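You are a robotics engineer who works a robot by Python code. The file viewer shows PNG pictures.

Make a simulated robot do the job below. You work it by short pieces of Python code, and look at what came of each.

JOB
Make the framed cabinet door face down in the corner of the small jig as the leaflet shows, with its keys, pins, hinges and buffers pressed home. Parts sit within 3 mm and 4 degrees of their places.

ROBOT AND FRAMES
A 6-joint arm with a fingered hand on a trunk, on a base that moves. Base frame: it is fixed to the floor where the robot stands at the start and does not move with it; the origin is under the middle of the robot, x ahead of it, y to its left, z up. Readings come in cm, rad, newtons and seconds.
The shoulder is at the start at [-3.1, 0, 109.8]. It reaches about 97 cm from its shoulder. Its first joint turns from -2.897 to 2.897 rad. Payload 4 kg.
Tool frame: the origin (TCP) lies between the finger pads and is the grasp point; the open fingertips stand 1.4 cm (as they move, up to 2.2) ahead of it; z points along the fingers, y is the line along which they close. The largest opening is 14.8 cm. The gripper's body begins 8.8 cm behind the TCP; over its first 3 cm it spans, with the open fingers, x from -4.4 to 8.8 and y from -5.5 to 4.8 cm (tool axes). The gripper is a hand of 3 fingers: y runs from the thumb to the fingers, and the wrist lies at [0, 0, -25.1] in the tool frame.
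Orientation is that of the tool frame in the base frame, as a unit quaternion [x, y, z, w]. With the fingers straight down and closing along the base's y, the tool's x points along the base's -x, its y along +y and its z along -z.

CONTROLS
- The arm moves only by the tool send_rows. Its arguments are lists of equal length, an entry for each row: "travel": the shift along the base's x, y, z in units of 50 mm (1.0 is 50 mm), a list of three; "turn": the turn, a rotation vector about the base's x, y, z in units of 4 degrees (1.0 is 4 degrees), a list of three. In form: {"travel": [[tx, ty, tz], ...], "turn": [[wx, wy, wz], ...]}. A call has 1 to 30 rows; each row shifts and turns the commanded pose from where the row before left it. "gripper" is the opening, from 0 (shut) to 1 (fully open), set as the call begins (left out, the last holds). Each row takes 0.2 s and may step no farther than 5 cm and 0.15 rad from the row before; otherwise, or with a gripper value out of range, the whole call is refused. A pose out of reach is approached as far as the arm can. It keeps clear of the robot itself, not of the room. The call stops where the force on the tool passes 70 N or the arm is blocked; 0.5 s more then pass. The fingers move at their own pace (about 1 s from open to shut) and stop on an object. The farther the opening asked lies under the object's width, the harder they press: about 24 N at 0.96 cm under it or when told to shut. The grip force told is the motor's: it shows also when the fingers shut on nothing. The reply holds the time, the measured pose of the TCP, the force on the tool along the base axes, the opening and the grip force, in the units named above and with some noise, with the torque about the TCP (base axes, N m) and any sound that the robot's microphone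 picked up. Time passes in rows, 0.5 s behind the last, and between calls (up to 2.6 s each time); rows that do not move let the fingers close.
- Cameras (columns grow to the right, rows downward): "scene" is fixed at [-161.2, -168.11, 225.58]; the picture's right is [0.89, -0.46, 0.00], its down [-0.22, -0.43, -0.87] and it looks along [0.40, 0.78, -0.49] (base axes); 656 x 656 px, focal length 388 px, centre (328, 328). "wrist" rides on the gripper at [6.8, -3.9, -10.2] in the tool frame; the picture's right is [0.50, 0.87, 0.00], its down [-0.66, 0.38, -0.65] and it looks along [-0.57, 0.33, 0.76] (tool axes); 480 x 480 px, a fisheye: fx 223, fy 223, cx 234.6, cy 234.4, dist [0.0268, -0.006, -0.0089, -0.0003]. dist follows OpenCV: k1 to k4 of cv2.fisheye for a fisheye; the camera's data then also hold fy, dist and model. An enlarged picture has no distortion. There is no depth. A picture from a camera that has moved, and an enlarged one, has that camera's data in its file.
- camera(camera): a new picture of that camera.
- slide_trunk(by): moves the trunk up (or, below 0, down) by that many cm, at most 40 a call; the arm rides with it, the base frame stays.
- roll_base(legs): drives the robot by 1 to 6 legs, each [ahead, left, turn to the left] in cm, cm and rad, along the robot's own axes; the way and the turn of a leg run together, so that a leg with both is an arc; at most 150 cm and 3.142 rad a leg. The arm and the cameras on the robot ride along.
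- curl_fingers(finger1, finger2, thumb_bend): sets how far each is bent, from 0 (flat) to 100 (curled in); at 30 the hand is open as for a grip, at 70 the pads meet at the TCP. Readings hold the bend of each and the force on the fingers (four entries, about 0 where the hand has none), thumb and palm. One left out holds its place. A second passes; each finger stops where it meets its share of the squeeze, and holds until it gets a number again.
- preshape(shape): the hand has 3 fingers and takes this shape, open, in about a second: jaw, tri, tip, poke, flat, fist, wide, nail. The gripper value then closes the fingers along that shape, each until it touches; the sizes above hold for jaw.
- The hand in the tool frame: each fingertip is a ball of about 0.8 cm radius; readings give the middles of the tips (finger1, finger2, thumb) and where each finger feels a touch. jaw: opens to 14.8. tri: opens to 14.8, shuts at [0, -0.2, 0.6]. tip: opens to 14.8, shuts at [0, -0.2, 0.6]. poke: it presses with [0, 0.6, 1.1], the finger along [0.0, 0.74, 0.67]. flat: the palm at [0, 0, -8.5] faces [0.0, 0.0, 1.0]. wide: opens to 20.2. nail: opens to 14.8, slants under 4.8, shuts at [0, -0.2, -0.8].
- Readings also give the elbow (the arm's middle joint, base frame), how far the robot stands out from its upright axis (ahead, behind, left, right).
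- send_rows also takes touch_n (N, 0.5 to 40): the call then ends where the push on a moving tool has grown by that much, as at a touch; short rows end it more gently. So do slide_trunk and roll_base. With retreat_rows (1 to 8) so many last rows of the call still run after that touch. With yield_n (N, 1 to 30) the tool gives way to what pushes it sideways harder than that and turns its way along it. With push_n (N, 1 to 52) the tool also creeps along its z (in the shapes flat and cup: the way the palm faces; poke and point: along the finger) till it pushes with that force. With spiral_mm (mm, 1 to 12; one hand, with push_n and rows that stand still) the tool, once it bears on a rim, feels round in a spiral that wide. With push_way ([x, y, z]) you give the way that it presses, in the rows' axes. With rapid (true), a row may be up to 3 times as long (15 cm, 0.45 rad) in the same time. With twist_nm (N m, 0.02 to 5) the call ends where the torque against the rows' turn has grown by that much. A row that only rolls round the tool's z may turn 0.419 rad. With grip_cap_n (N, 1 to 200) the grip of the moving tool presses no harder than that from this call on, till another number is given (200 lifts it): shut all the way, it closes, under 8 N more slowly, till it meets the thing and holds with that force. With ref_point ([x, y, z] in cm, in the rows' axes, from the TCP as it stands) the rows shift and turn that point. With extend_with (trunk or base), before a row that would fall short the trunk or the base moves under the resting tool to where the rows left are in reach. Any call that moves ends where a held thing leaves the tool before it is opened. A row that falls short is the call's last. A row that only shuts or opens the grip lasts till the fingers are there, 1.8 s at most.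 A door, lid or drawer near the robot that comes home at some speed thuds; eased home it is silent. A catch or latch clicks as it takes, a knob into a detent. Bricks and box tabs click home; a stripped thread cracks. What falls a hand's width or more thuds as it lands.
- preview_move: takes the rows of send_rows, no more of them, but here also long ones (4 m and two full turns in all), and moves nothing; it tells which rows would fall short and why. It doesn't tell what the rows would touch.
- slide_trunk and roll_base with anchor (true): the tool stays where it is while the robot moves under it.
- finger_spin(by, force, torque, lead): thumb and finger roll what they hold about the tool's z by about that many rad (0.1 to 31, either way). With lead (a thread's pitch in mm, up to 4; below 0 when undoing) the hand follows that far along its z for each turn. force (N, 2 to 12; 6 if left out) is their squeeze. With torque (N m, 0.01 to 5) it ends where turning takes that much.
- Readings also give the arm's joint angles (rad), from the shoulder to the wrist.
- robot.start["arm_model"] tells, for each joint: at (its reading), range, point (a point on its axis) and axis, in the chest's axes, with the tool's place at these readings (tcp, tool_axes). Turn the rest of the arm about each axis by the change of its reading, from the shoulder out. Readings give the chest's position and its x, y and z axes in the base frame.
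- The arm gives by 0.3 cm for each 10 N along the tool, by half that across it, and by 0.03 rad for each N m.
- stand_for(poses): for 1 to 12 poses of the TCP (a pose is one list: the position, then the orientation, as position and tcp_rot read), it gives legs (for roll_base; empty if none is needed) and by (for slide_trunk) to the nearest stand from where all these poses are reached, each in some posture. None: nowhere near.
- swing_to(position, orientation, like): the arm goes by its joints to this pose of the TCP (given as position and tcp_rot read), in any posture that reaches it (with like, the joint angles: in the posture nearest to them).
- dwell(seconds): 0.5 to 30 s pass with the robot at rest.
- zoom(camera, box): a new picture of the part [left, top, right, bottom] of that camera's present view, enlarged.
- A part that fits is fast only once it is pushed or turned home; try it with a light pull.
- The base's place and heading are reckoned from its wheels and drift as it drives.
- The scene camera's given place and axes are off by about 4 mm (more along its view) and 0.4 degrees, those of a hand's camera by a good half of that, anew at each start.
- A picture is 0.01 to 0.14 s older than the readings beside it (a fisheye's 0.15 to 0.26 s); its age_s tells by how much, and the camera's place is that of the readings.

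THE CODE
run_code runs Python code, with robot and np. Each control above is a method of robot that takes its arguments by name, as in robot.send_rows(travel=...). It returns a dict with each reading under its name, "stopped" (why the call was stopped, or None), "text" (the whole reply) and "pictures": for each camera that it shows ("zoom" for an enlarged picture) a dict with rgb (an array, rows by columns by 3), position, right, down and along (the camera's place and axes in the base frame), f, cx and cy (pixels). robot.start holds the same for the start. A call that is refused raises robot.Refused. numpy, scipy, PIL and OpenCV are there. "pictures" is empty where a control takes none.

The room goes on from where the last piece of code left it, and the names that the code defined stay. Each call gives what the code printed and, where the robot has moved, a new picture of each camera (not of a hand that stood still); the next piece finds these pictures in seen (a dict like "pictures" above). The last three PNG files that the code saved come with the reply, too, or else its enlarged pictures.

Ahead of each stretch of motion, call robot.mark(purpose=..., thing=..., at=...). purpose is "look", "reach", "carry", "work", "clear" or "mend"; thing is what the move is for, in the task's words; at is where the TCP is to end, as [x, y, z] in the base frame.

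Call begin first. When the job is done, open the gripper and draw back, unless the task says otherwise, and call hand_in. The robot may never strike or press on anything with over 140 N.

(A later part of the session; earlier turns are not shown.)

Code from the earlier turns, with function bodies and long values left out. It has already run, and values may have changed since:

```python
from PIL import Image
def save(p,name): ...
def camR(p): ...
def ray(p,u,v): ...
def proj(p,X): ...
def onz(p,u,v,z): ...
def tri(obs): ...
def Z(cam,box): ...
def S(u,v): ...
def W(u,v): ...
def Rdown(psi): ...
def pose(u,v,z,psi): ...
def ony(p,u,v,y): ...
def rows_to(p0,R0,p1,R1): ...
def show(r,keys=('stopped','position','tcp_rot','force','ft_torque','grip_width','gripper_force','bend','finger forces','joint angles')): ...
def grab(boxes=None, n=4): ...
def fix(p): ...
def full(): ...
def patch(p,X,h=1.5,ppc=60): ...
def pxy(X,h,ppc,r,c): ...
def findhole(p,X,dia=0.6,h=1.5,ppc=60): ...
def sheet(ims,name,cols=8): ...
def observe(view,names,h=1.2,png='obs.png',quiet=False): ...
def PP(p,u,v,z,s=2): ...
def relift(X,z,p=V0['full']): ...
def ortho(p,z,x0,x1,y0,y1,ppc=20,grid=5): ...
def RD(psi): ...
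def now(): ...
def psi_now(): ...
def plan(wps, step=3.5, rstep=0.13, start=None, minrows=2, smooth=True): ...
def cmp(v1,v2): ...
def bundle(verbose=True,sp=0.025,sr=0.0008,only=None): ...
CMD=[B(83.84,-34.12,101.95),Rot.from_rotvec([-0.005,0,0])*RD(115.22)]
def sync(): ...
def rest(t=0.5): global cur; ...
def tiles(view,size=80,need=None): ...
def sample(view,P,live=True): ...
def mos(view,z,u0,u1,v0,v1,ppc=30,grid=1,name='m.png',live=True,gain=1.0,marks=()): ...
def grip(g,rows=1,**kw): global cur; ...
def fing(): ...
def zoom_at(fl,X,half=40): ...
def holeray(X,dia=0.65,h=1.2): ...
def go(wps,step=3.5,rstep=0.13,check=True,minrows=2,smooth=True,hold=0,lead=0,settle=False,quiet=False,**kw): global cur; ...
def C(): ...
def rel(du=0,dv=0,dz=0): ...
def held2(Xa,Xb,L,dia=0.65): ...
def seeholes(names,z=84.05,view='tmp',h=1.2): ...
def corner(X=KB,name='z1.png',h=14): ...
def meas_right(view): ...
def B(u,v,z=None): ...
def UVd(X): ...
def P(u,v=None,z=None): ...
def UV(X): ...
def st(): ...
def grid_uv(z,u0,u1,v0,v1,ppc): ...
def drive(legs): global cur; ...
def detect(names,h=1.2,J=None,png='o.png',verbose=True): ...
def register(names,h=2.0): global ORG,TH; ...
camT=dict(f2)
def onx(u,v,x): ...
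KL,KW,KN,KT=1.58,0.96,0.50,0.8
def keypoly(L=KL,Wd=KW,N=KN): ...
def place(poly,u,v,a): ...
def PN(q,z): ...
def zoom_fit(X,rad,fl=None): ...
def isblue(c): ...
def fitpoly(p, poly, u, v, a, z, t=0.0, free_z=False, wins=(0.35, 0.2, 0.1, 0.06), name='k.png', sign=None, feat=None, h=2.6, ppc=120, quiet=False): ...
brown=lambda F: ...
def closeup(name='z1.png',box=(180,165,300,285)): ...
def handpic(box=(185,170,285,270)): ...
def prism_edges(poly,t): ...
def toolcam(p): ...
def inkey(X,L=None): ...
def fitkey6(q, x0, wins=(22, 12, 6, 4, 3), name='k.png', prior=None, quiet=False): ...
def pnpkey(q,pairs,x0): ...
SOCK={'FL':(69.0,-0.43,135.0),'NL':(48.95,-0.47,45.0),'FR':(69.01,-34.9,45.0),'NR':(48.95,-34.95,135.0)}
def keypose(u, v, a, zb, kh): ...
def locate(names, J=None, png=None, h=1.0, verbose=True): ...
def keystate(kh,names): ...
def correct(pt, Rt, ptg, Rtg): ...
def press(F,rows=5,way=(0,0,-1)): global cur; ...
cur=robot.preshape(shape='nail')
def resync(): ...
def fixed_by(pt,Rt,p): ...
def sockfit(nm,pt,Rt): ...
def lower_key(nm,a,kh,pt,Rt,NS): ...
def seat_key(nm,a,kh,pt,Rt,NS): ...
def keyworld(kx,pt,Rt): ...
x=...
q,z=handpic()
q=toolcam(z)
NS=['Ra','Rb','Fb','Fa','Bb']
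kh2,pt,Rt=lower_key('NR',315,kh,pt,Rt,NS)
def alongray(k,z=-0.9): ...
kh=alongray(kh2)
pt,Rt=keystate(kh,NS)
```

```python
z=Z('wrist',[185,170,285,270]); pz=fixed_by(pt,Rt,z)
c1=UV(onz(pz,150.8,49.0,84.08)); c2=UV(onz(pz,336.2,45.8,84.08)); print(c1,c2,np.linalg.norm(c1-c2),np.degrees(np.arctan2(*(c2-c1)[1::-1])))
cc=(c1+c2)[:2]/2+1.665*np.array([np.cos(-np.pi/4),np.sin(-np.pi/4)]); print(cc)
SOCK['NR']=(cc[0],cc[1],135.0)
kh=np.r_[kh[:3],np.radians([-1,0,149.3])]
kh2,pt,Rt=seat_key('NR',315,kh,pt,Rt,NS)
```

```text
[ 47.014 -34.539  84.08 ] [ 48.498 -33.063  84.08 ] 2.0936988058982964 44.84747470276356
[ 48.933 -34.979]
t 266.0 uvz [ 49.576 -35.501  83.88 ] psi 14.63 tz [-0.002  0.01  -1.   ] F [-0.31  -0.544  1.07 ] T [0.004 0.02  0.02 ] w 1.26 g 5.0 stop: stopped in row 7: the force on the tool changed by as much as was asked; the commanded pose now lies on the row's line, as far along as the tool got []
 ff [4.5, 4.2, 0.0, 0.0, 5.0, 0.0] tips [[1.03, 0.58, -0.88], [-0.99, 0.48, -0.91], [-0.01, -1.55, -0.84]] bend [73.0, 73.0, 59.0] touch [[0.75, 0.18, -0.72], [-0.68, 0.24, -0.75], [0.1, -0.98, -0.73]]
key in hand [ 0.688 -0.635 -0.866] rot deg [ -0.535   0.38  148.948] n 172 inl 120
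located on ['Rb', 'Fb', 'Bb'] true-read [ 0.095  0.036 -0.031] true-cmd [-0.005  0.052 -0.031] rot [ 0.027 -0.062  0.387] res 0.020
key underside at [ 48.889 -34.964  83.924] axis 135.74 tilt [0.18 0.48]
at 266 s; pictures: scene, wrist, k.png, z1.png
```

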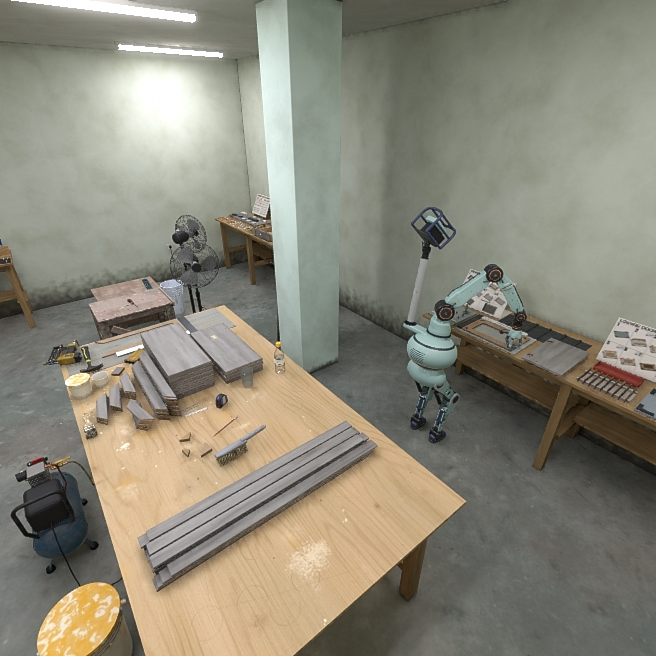

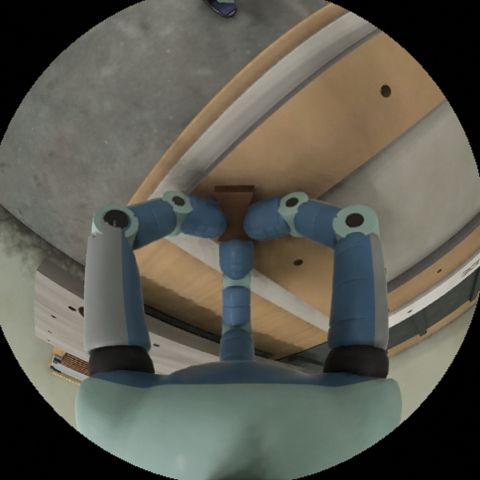

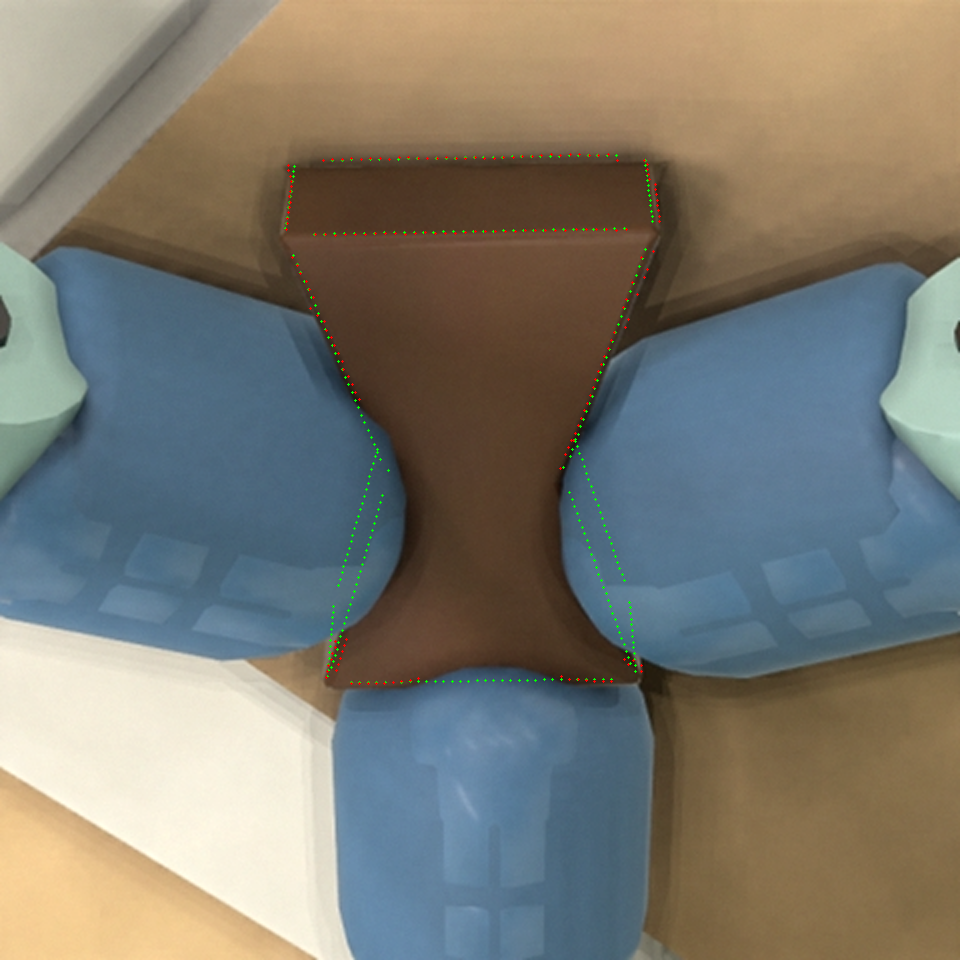

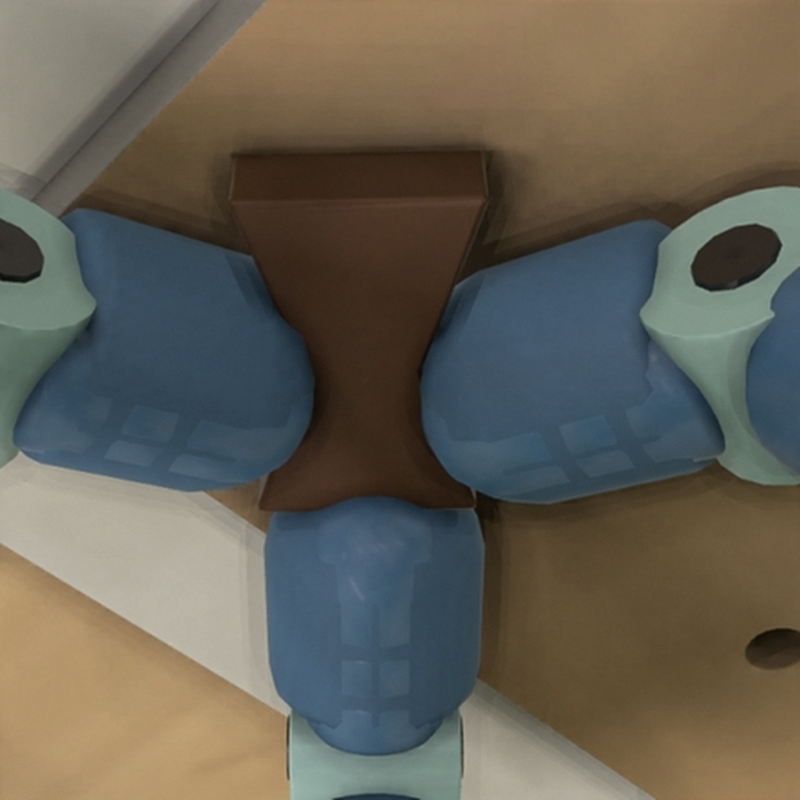

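```python
grip(0.16); rest(); fing(); closeup()
```

```text
t 267.3 uvz [ 49.574 -35.511  83.87 ] psi 14.63 tz [-0.002  0.01  -1.   ] F [ 0.107 -0.141  1.03 ] T [-0.031 -0.005 -0.02 ] w 2.33 g 0.0 stop: None []
 ff [0.1, 0.0, 0.0, 0.0, 1.6, 0.0] tips [[1.46, 0.84, -0.77], [-1.44, 0.79, -0.92], [0.0, -2.16, -0.8]] bend [70.0, 71.0, 56.0]
 ff [0.0, 1.1, 0.0, 0.0, 0.0, 0.0] tips [[1.58, 0.93, -0.85], [-1.57, 0.72, -0.78], [0.04, -1.97, -0.91]] bend [70.0, 71.0, 56.0] touch [None, [-1.55, 0.82, -0.15], None]
at 268 s; pictures: scene, wrist, z1.png
```

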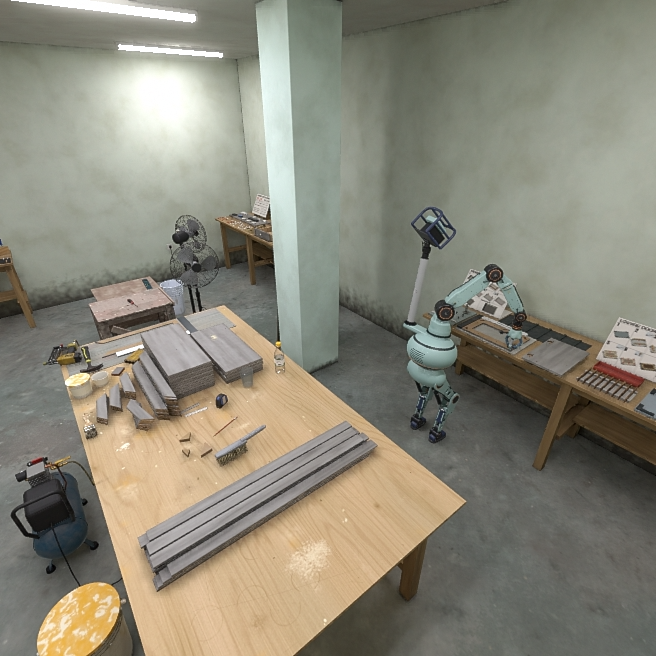

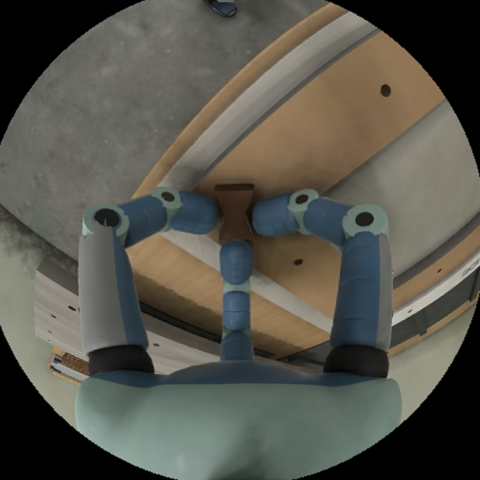

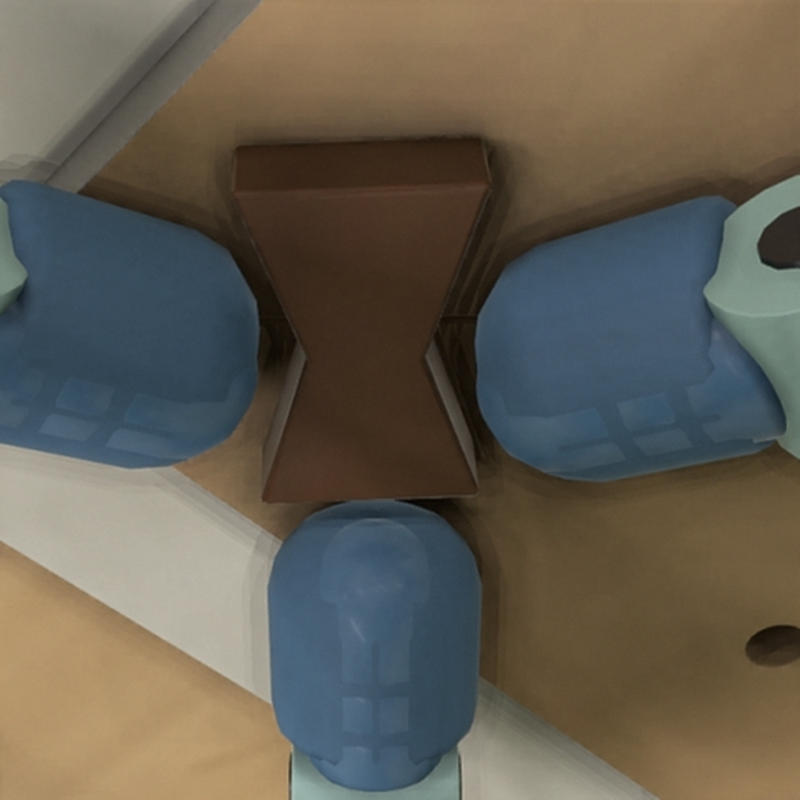

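```python
z=Z('wrist',[195,172,275,252]); q=toolcam(z)
Image.fromarray(np.clip(z['rgb']*2.0,0,255).astype(np.uint8)).resize((1200,1200),Image.LANCZOS).save('z1.png')
pt,Rt=locate(NS); pz=fixed_by(pt,Rt,z)
kx=fitkey6(q,kh2+np.r_[0.05,-0.02,0,0,0,0],wins=(14,8,4,3)); CURS='NR'; keyworld(alongray(kx,-0.95),pt,Rt)
```

```text
located on ['Rb', 'Fb', 'Bb'] true-read [ 0.096  0.038 -0.013] true-cmd [ 0.012  0.03  -0.013] rot [-0.005 -0.095  0.383] res 0.020
key in hand [ 0.841 -0.678 -0.991] rot deg [ -0.25   -1.226 149.077] n 277 inl 167
key [1.58 0.96] 0 -> along -1.46 across 0.93 height 0.74
key [0.  0.5] 0 -> along 0.13 across 0.49 height 0.75
key [-1.58  0.96] 0 -> along 1.70 across 0.97 height 0.78
key [-1.58 -0.96] 0 -> along 1.72 across -0.95 height 0.76
key [ 0.  -0.5] 0 -> along 0.14 across -0.51 height 0.74
key [ 1.58 -0.96] 0 -> along -1.44 across -0.99 height 0.72
key [1.58 0.96] 0.8 -> along -1.45 across 0.94 height -0.06
key [0.  0.5] 0.8 -> along 0.14 across 0.50 height -0.05
key [-1.58  0.96] 0.8 -> along 1.71 across 0.98 height -0.02
key [-1.58 -0.96] 0.8 -> along 1.73 across -0.94 height -0.04
key [ 0.  -0.5] 0.8 -> along 0.15 across -0.50 height -0.06
key [ 1.58 -0.96] 0.8 -> along -1.43 across -0.98 height -0.08
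at 268 s; pictures: z1.png, k.png
```

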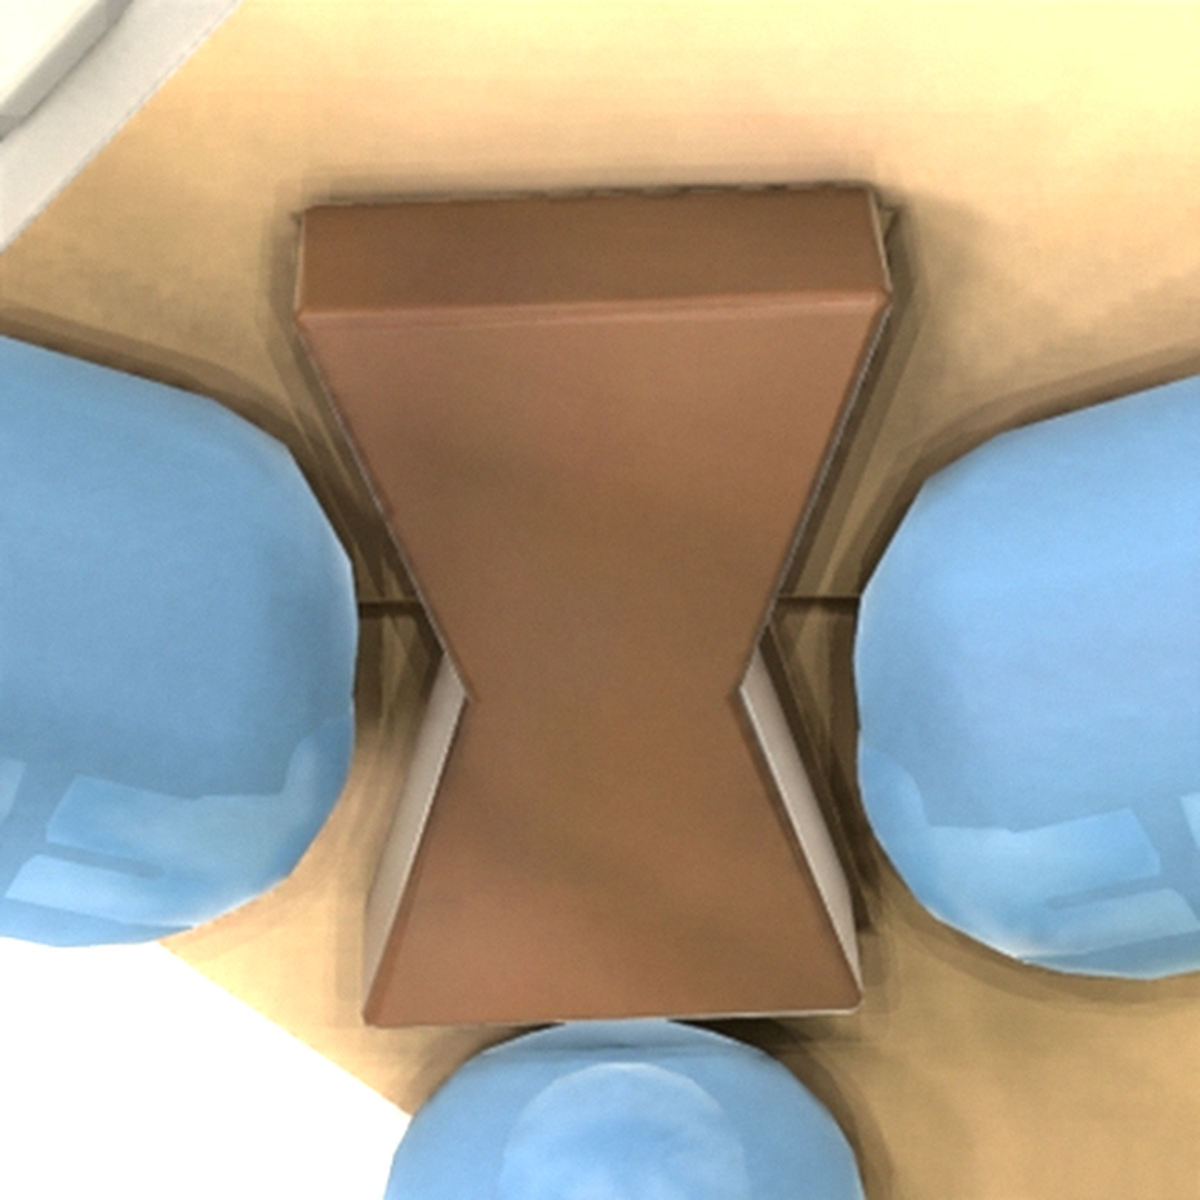

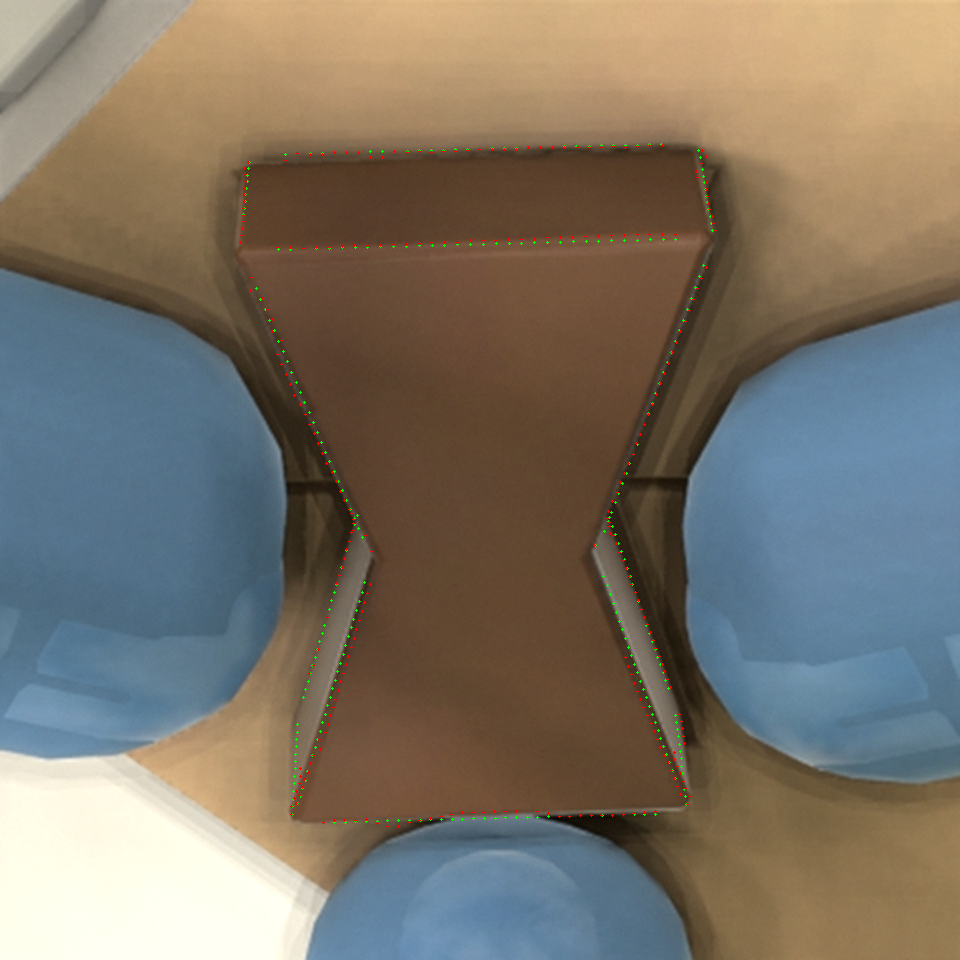

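```python
import inspect
st(); fing()
```

```text
t 267.9 uvz [ 49.592 -35.524  83.88 ] psi 14.63 tz [-0.002  0.01  -1.   ] F [ 0.036 -0.311  1.72 ] T [-0.002 -0.01   0.01 ] w 2.23 g 0.1 stop: None []
 ff [0.0, 1.1, 0.0, 0.0, 0.0, 0.0] tips [[1.58, 0.93, -0.85], [-1.57, 0.72, -0.78], [0.04, -1.97, -0.91]] bend [70.0, 71.0, 56.0] touch [None, [-1.55, 0.82, -0.15], None]
at 268 s; pictures: none, as the robot has not moved
```

```python
closeup('z1.png',(165,150,315,300))
fl=full(); Image.fromarray(fl['rgb']).resize((960,960),Image.LANCZOS).save('w.png')
s=robot.camera(camera='scene')['pictures']['scene']; Image.fromarray(s['rgb']).resize((984,984),Image.LANCZOS).save('s.png')
print(KL,KW,KN,KT)
```

```text
1.58 0.96 0.5 0.8
at 268 s; pictures: z1.png, w.png, s.png
```

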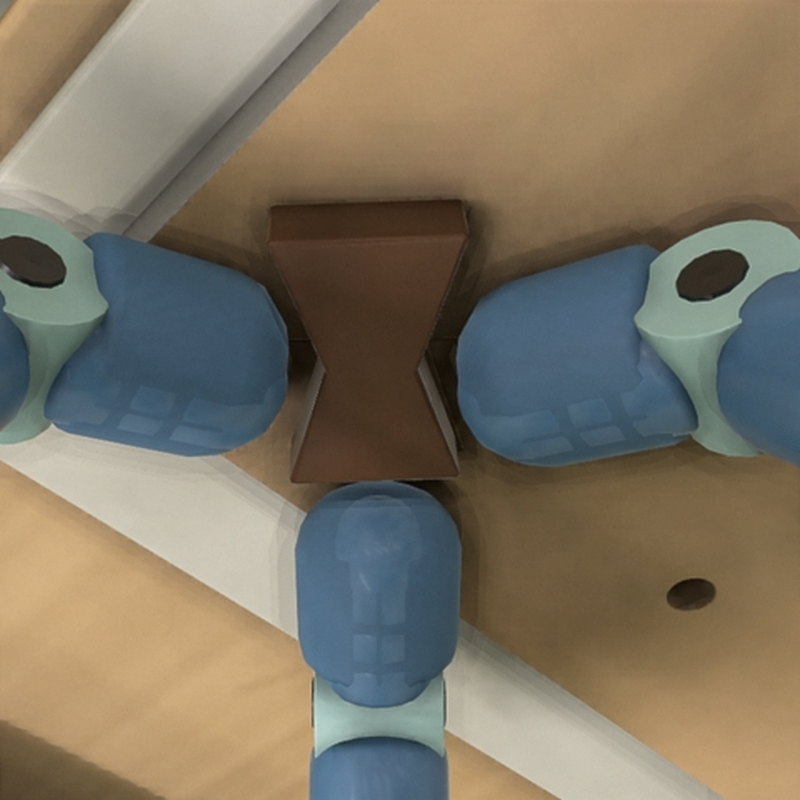

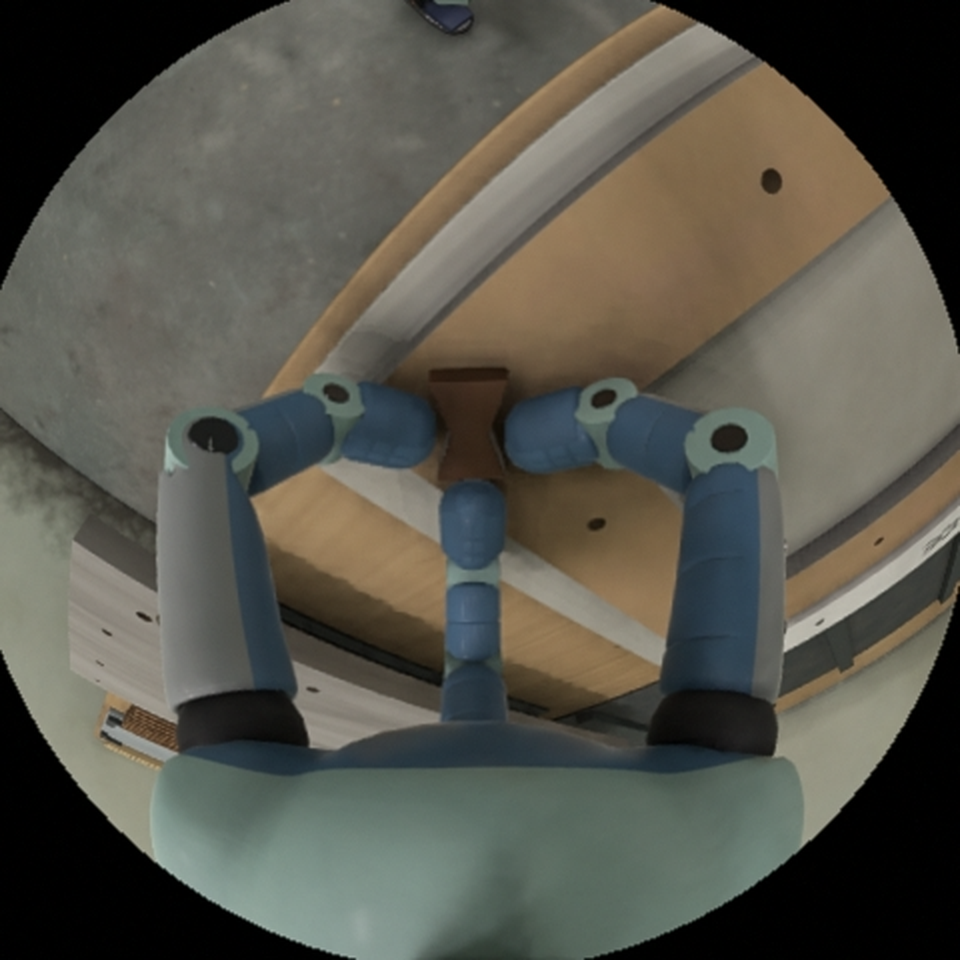

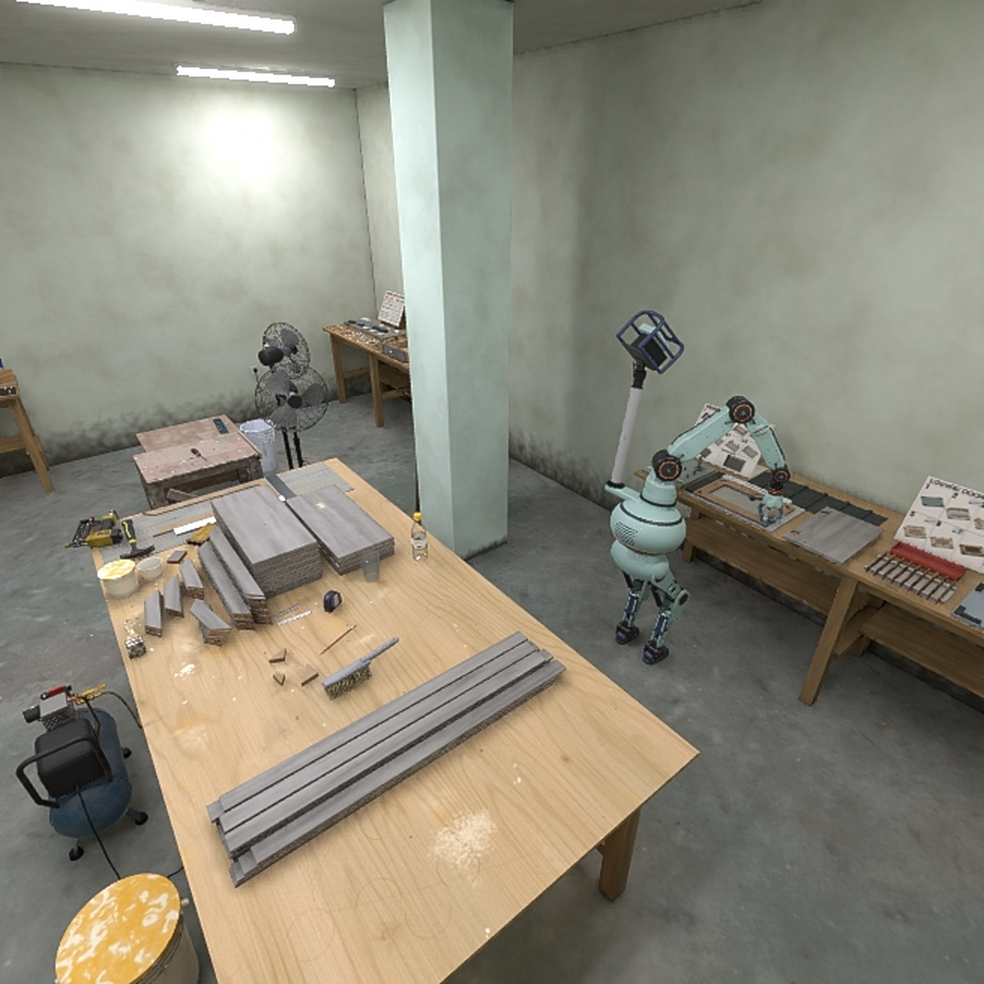

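```python
robot.mark(purpose='mend',thing='key',at=list(map(float,P(49.62,-35.56,83.9))))
grip(0.0,rows=5,grip_cap_n=5); rest(); fing()
q,z=handpic(); q=toolcam(z); k2=fitkey6(q,kh,wins=(12,6,4,3))
print(k2, kh)
pt,Rt=keystate(k2,NS); closeup('z1.png',(165,150,315,300))
```

```text
t 269.6 uvz [ 49.586 -35.503  83.89 ] psi 14.63 tz [-0.002  0.01  -1.   ] F [0.06  0.111 1.1  ] T [0.023 0.016 0.   ] w 1.28 g 4.0 stop: None []
 ff [4.1, 3.2, 0.0, 0.0, 3.1, 0.0] tips [[1.1, 0.69, -0.82], [-1.06, 0.6, -0.78], [0.03, -1.47, -0.96]] bend [72.0, 73.0, 59.0]
 ff [3.7, 3.0, 0.1, 0.0, 4.4, 0.0] tips [[1.1, 0.69, -0.82], [-1.09, 0.56, -0.94], [0.1, -1.51, -0.8]] bend [72.0, 73.0, 59.0] touch [[0.69, 0.26, -0.72], [-0.44, 0.36, -0.74], [0.17, -1.03, -0.42]]
key in hand [ 0.707 -0.565 -0.812] rot deg [  0.45   -8.067 151.056] n 169 inl 116
[ 0.707 -0.565 -0.812  0.008 -0.141  2.636] [ 0.703 -0.657 -0.9   -0.017  0.     2.606]
located on ['Rb', 'Fb', 'Bb'] true-read [ 0.106  0.049 -0.03 ] true-cmd [ 0.005  0.054 -0.02 ] rot [ 0.007 -0.07   0.381] res 0.017
key underside at [ 48.881 -34.958  83.886] axis 133.38 tilt [-5.582 -1.928]
at 270 s; pictures: scene, wrist, k.png, z1.png
```

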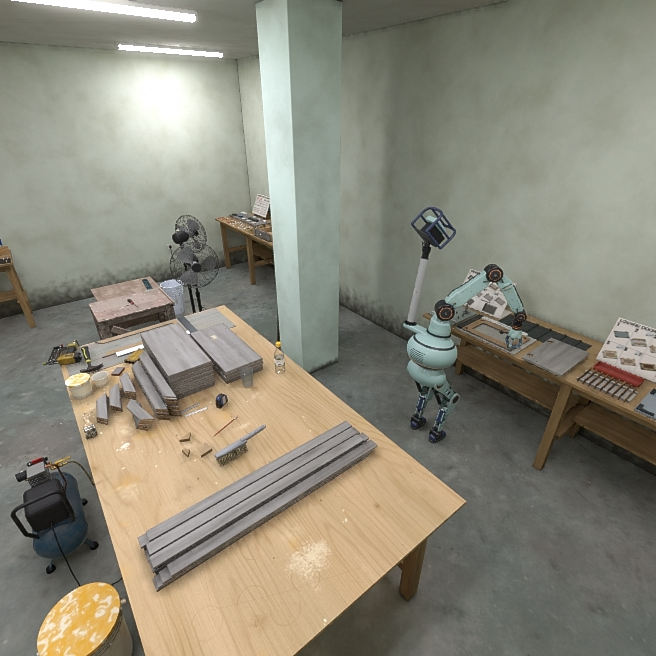

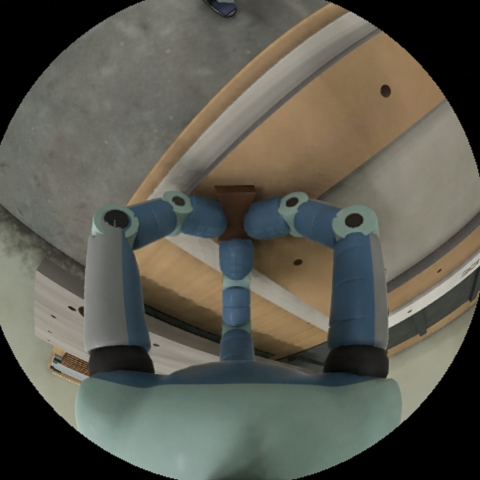

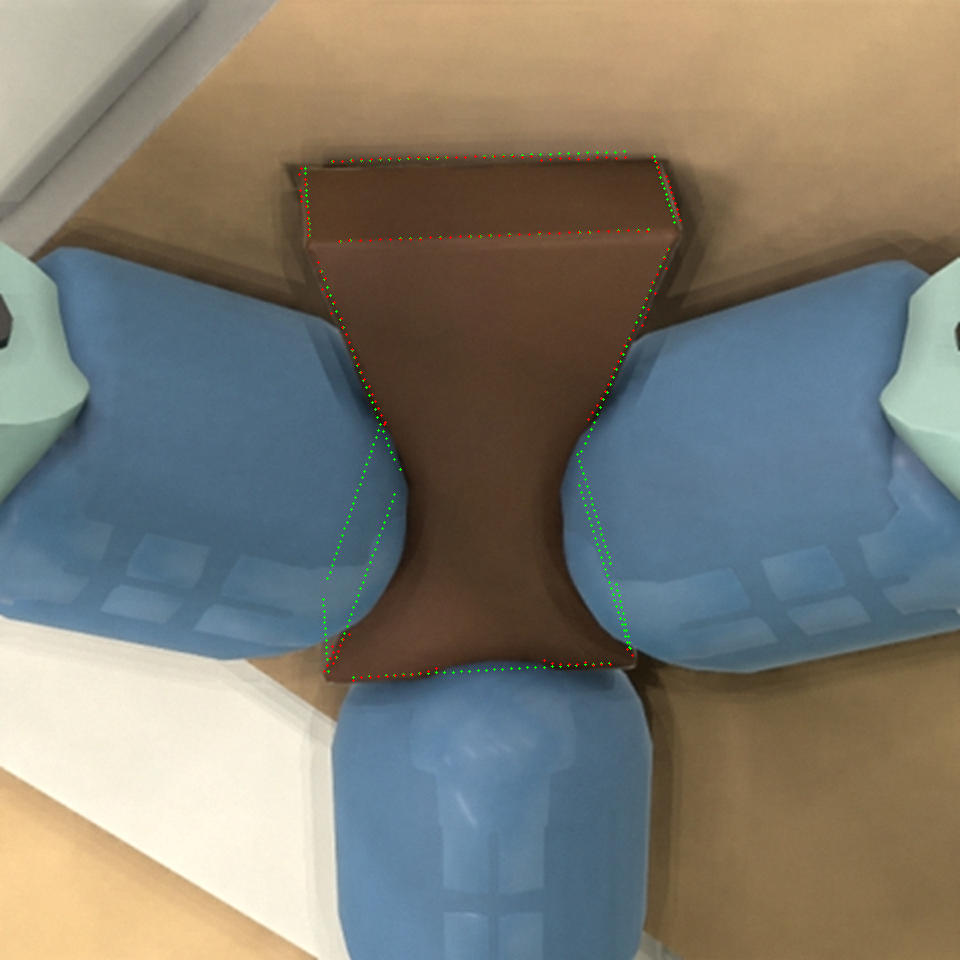

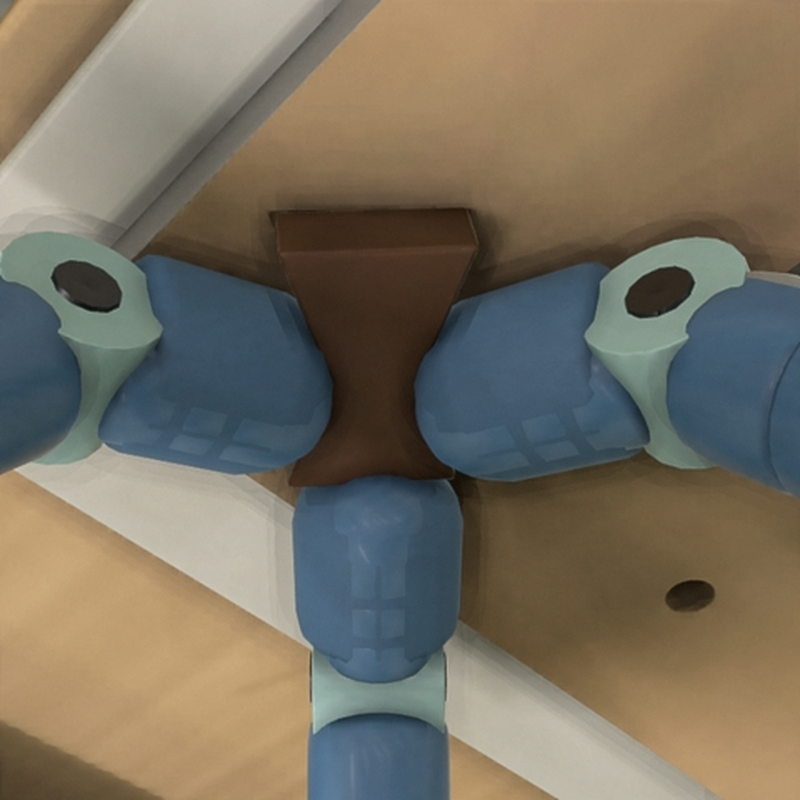

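```python
robot.mark(purpose='clear',thing='key',at=list(map(float,P(49.6,-35.5,83.9))))
grip(0.16,rows=3); rest(); fing(); closeup('z1.png',(165,150,315,300))
```

```text
t 271.6 uvz [ 49.574 -35.511  83.87 ] psi 14.63 tz [-0.002  0.01  -1.   ] F [-0.23   0.021  0.77 ] T [0.012 0.008 0.   ] w 2.35 g 0.1 stop: None []
 ff [0.2, 0.3, 0.1, 0.0, 0.0, 0.0] tips [[1.51, 0.97, -0.79], [-1.5, 0.81, -0.87], [-0.03, -2.07, -0.93]] bend [70.0, 71.0, 56.0]
 ff [0.2, 0.2, 0.1, 0.0, 0.2, 0.1] tips [[1.7, 0.86, -0.9], [-1.62, 0.79, -0.87], [-0.03, -2.07, -0.93]] bend [70.0, 70.0, 56.0] touch None
at 272 s; pictures: scene, wrist, z1.png
```

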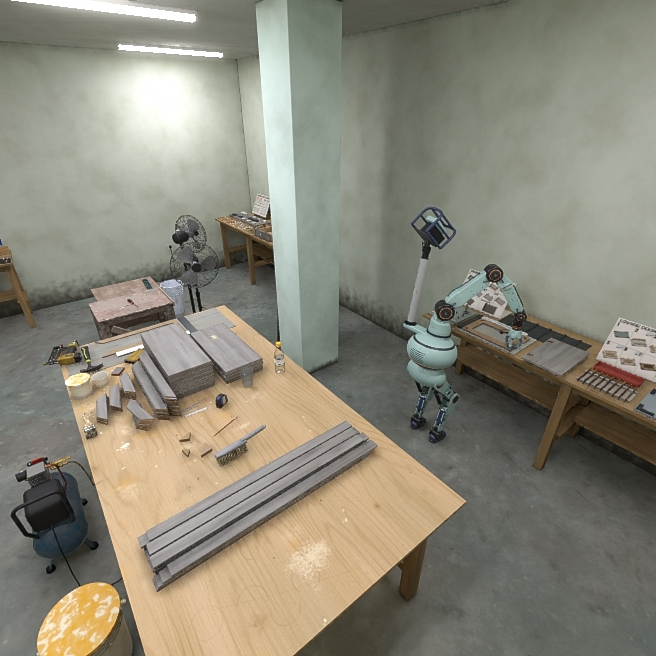

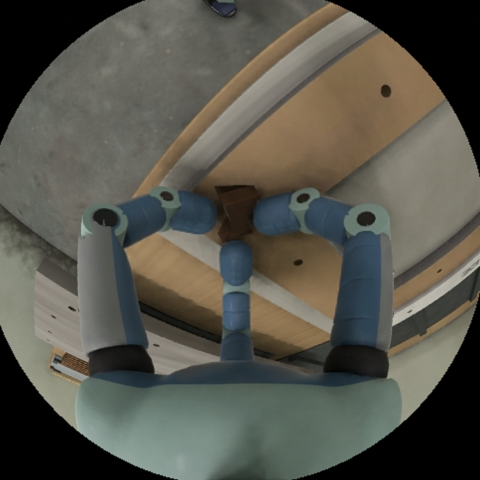

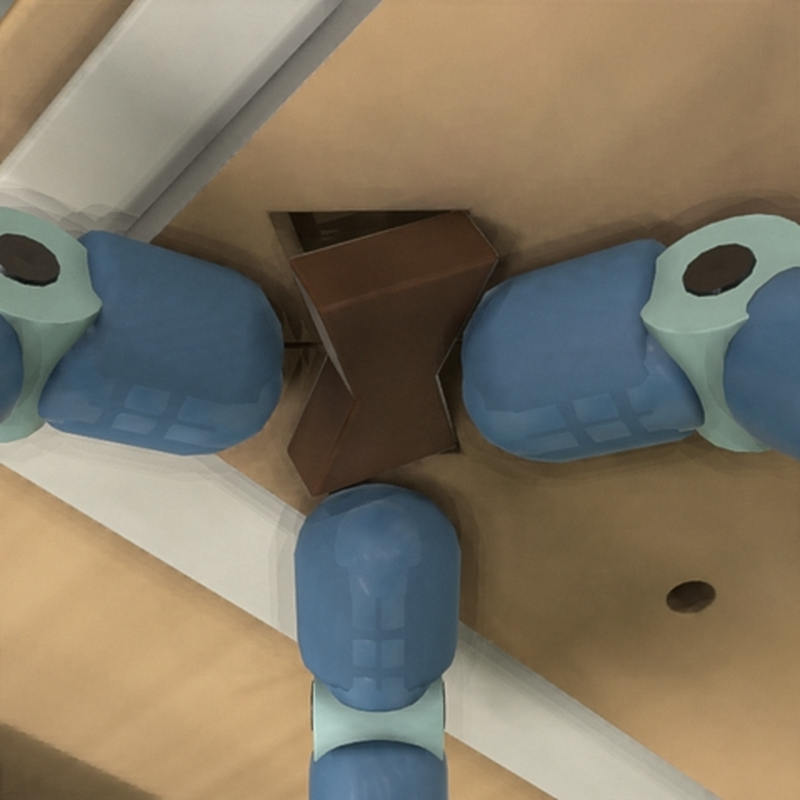

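```python
print(keypoly(KL,KW,KN))
q,z=handpic(); Image.fromarray(np.clip(z['rgb']*1.6,0,255).astype(np.uint8)).resize((960,960),Image.LANCZOS).save('z1.png'); print(z['rgb'].shape)
```

```text
[[ 1.58  0.96]
 [ 0.    0.5 ]
 [-1.58  0.96]
 [-1.58 -0.96]
 [ 0.   -0.5 ]
 [ 1.58 -0.96]]
(480, 480, 3)
at 272 s; pictures: z1.png
```

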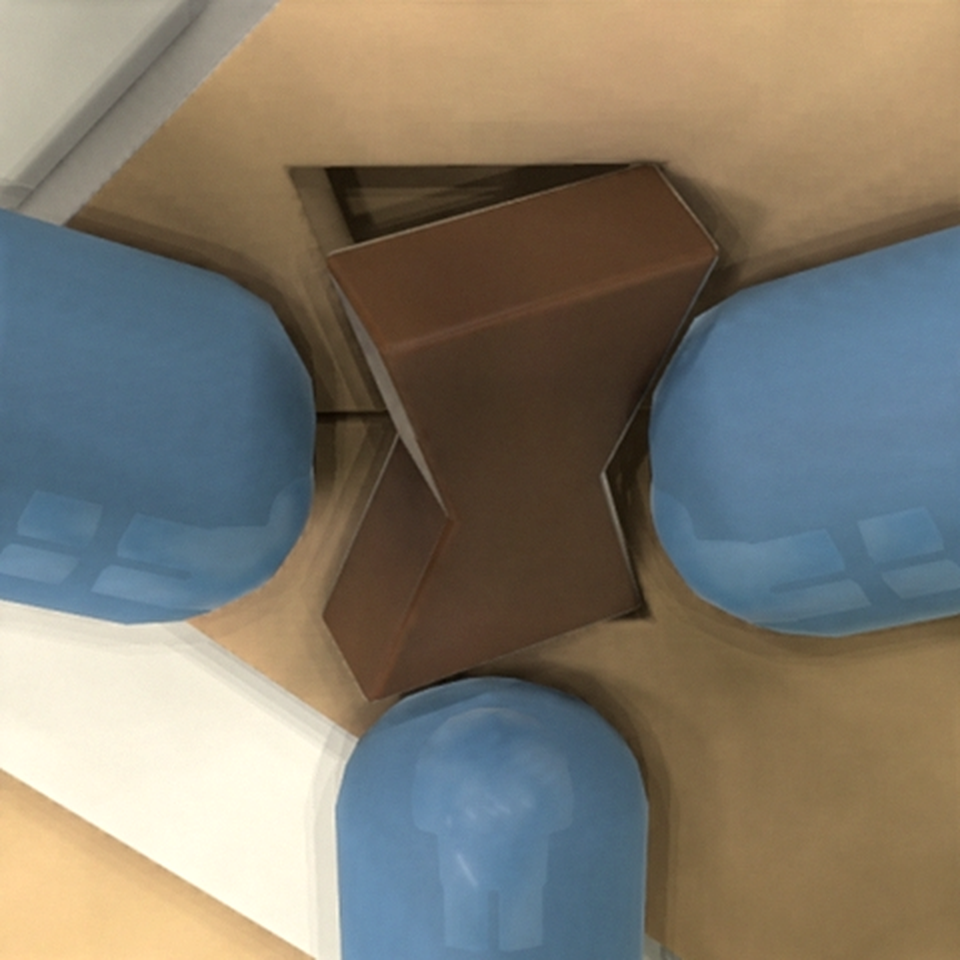

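```python
pairs=[((-1.58,.96,0),(388,355)),((-1.58,.96,.8),(329,256)),((-1.58,-.96,0),(718,252)),((-1.58,-.96,.8),(655,165)),((0,.5,0),(450,516)),((0,.5,.8),(397,436)),((0,-.5,0),(604,473)),((1.58,.96,0),(371,700)),((1.58,.96,.8),(323,617)),((1.58,-.96,0),(638,610))]
pairs=[(a,(np.array(b)-0.5)/2) for a,b in pairs]
kx=pnpkey(q,pairs,kh)
pt,Rt=locate(NS); print(CURS); keyworld(kx,pt,Rt)
# socket corners
Rk=Rt
def ray(px):
    d=(px[0]-q['cx'])/q['f']*q['right']+(px[1]-q['cy'])/q['f']*q['down']+q['along']; o=pt+Rt.apply(q['position']); d=Rt.apply(d); return o+d*(84.08-o[2])/d[2]
u,v,a=SOCK['NR']; a=np.radians(a)
for px in [(286,165),(668,162),(648,618)]:
    X=UV(ray((np.array(px)-.5)/2)); d=X[:2]-[u,v]; print(px,'along %.2f across %.2f'%(d@[np.cos(a),np.sin(a)],d@[-np.sin(a),np.cos(a)]))
for t in cur['fingertips']:
    X=UV(pt+Rt.apply(t)); d=X[:2]-[u,v]; print('tip along %.2f across %.2f h %.2f'%(d@[np.cos(a),np.sin(a)],d@[-np.sin(a),np.cos(a)],X[2]-84.08))
```

```text
[ 0.619 -0.221 -0.741] [  7.818 -38.43  147.22 ] 4.253513257067539
located on ['Rb', 'Fb', 'Bb'] true-read [ 0.096  0.046 -0.021] true-cmd [ 0.004  0.05  -0.041] rot [ 0.03  -0.083  0.391] res 0.019
NR
key [1.58 0.96] 0 -> along -1.80 across 0.69 height 0.57
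key [0.  0.5] 0 -> along -0.25 across 0.15 height 0.72
key [-1.58  0.96] 0 -> along 1.27 across 0.44 height 1.27
key [-1.58 -0.96] 0 -> along 1.33 across -1.29 height 0.45
key [ 0.  -0.5] 0 -> along -0.22 across -0.75 height 0.29
key [ 1.58 -0.96] 0 -> along -1.75 across -1.04 height -0.26
key [1.58 0.96] 0.8 -> along -1.61 across 1.03 height -0.13
key [0.  0.5] 0.8 -> along -0.06 across 0.49 height 0.02
key [-1.58  0.96] 0.8 -> along 1.46 across 0.78 height 0.57
key [-1.58 -0.96] 0.8 -> along 1.51 across -0.95 height -0.25
key [ 0.  -0.5] 0.8 -> along -0.04 across -0.41 height -0.41
key [ 1.58 -0.96] 0.8 -> along -1.56 across -0.70 height -0.96
(286, 165) along 1.66 across 1.03
(668, 162) along 1.66 across -1.04
(648, 618) along -1.59 across -1.08
tip along 0.15 across -1.78 h 0.68
tip along -2.68 across -0.04 h 0.61
tip along 0.13 across 1.62 h 0.69
at 272 s; pictures: 1429_zoom.png, 1430_zoom.png, 1431_zoom.png
```

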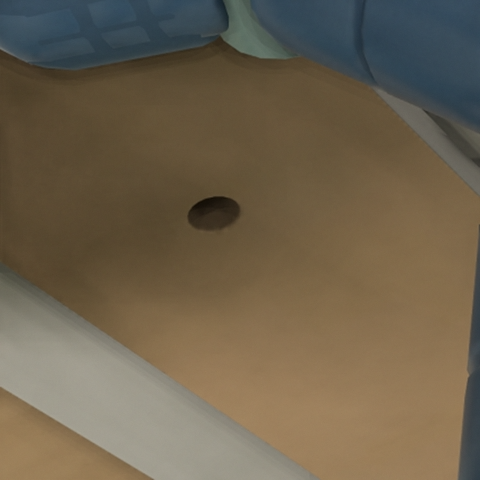

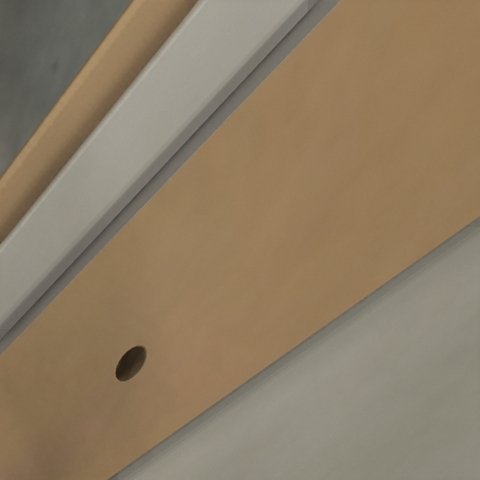

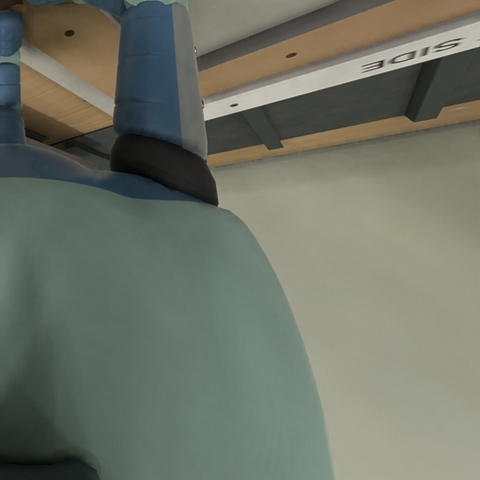

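```python
def SK(nm,al,ac):
    u,v,a=SOCK[nm]; a=np.radians(a); return np.array([u+al*np.cos(a)-ac*np.sin(a), v+al*np.sin(a)+ac*np.cos(a)])
t=SK('NR',1.15,0.3)-0.1*np.array([np.cos(np.radians(15)),np.sin(np.radians(15))])-[0,0.05]
robot.mark(purpose='mend',thing='key',at=list(map(float,P(t[0],t[1],85.6))))
go([rel(0,0,2.0),(P(t[0],t[1],88.6),CMD[1])],step=1.2,quiet=True)
cur=robot.preshape(shape='poke'); rest(); st(); fing()
pt,Rt=locate(NS); closeup('z1.png',(150,120,330,300))
X=UV(pt+Rt.apply(cur['fingertips'][2])); print(X, SK('NR',1.15,0.3))
```

```text
t 276.1 uvz [ 47.711 -34.569  88.61 ] psi 14.63 tz [-0.002  0.01  -1.   ] F [-0.113 -0.234 -0.2  ] T [-0.031 -0.005  0.   ] w 0.02 g 0.0 stop: None []
 ff [0.0, 0.1, 0.1, 0.0, 0.0, 0.1] tips [[1.6, 0.96, -3.33], [-1.61, 0.89, -3.22], [0.02, -0.06, 0.66]] bend [78.0, 78.0, 90.0] touch None
located on ['Ra', 'Fb', 'Bb'] true-read [ 0.18   0.164 -0.093] true-cmd [ 0.08   0.048 -0.083] rot [-0.108 -0.128  0.359] res 0.006
[ 47.826 -34.395  87.857] [ 47.908 -34.377]
at 276 s; pictures: scene, wrist, z1.png
```

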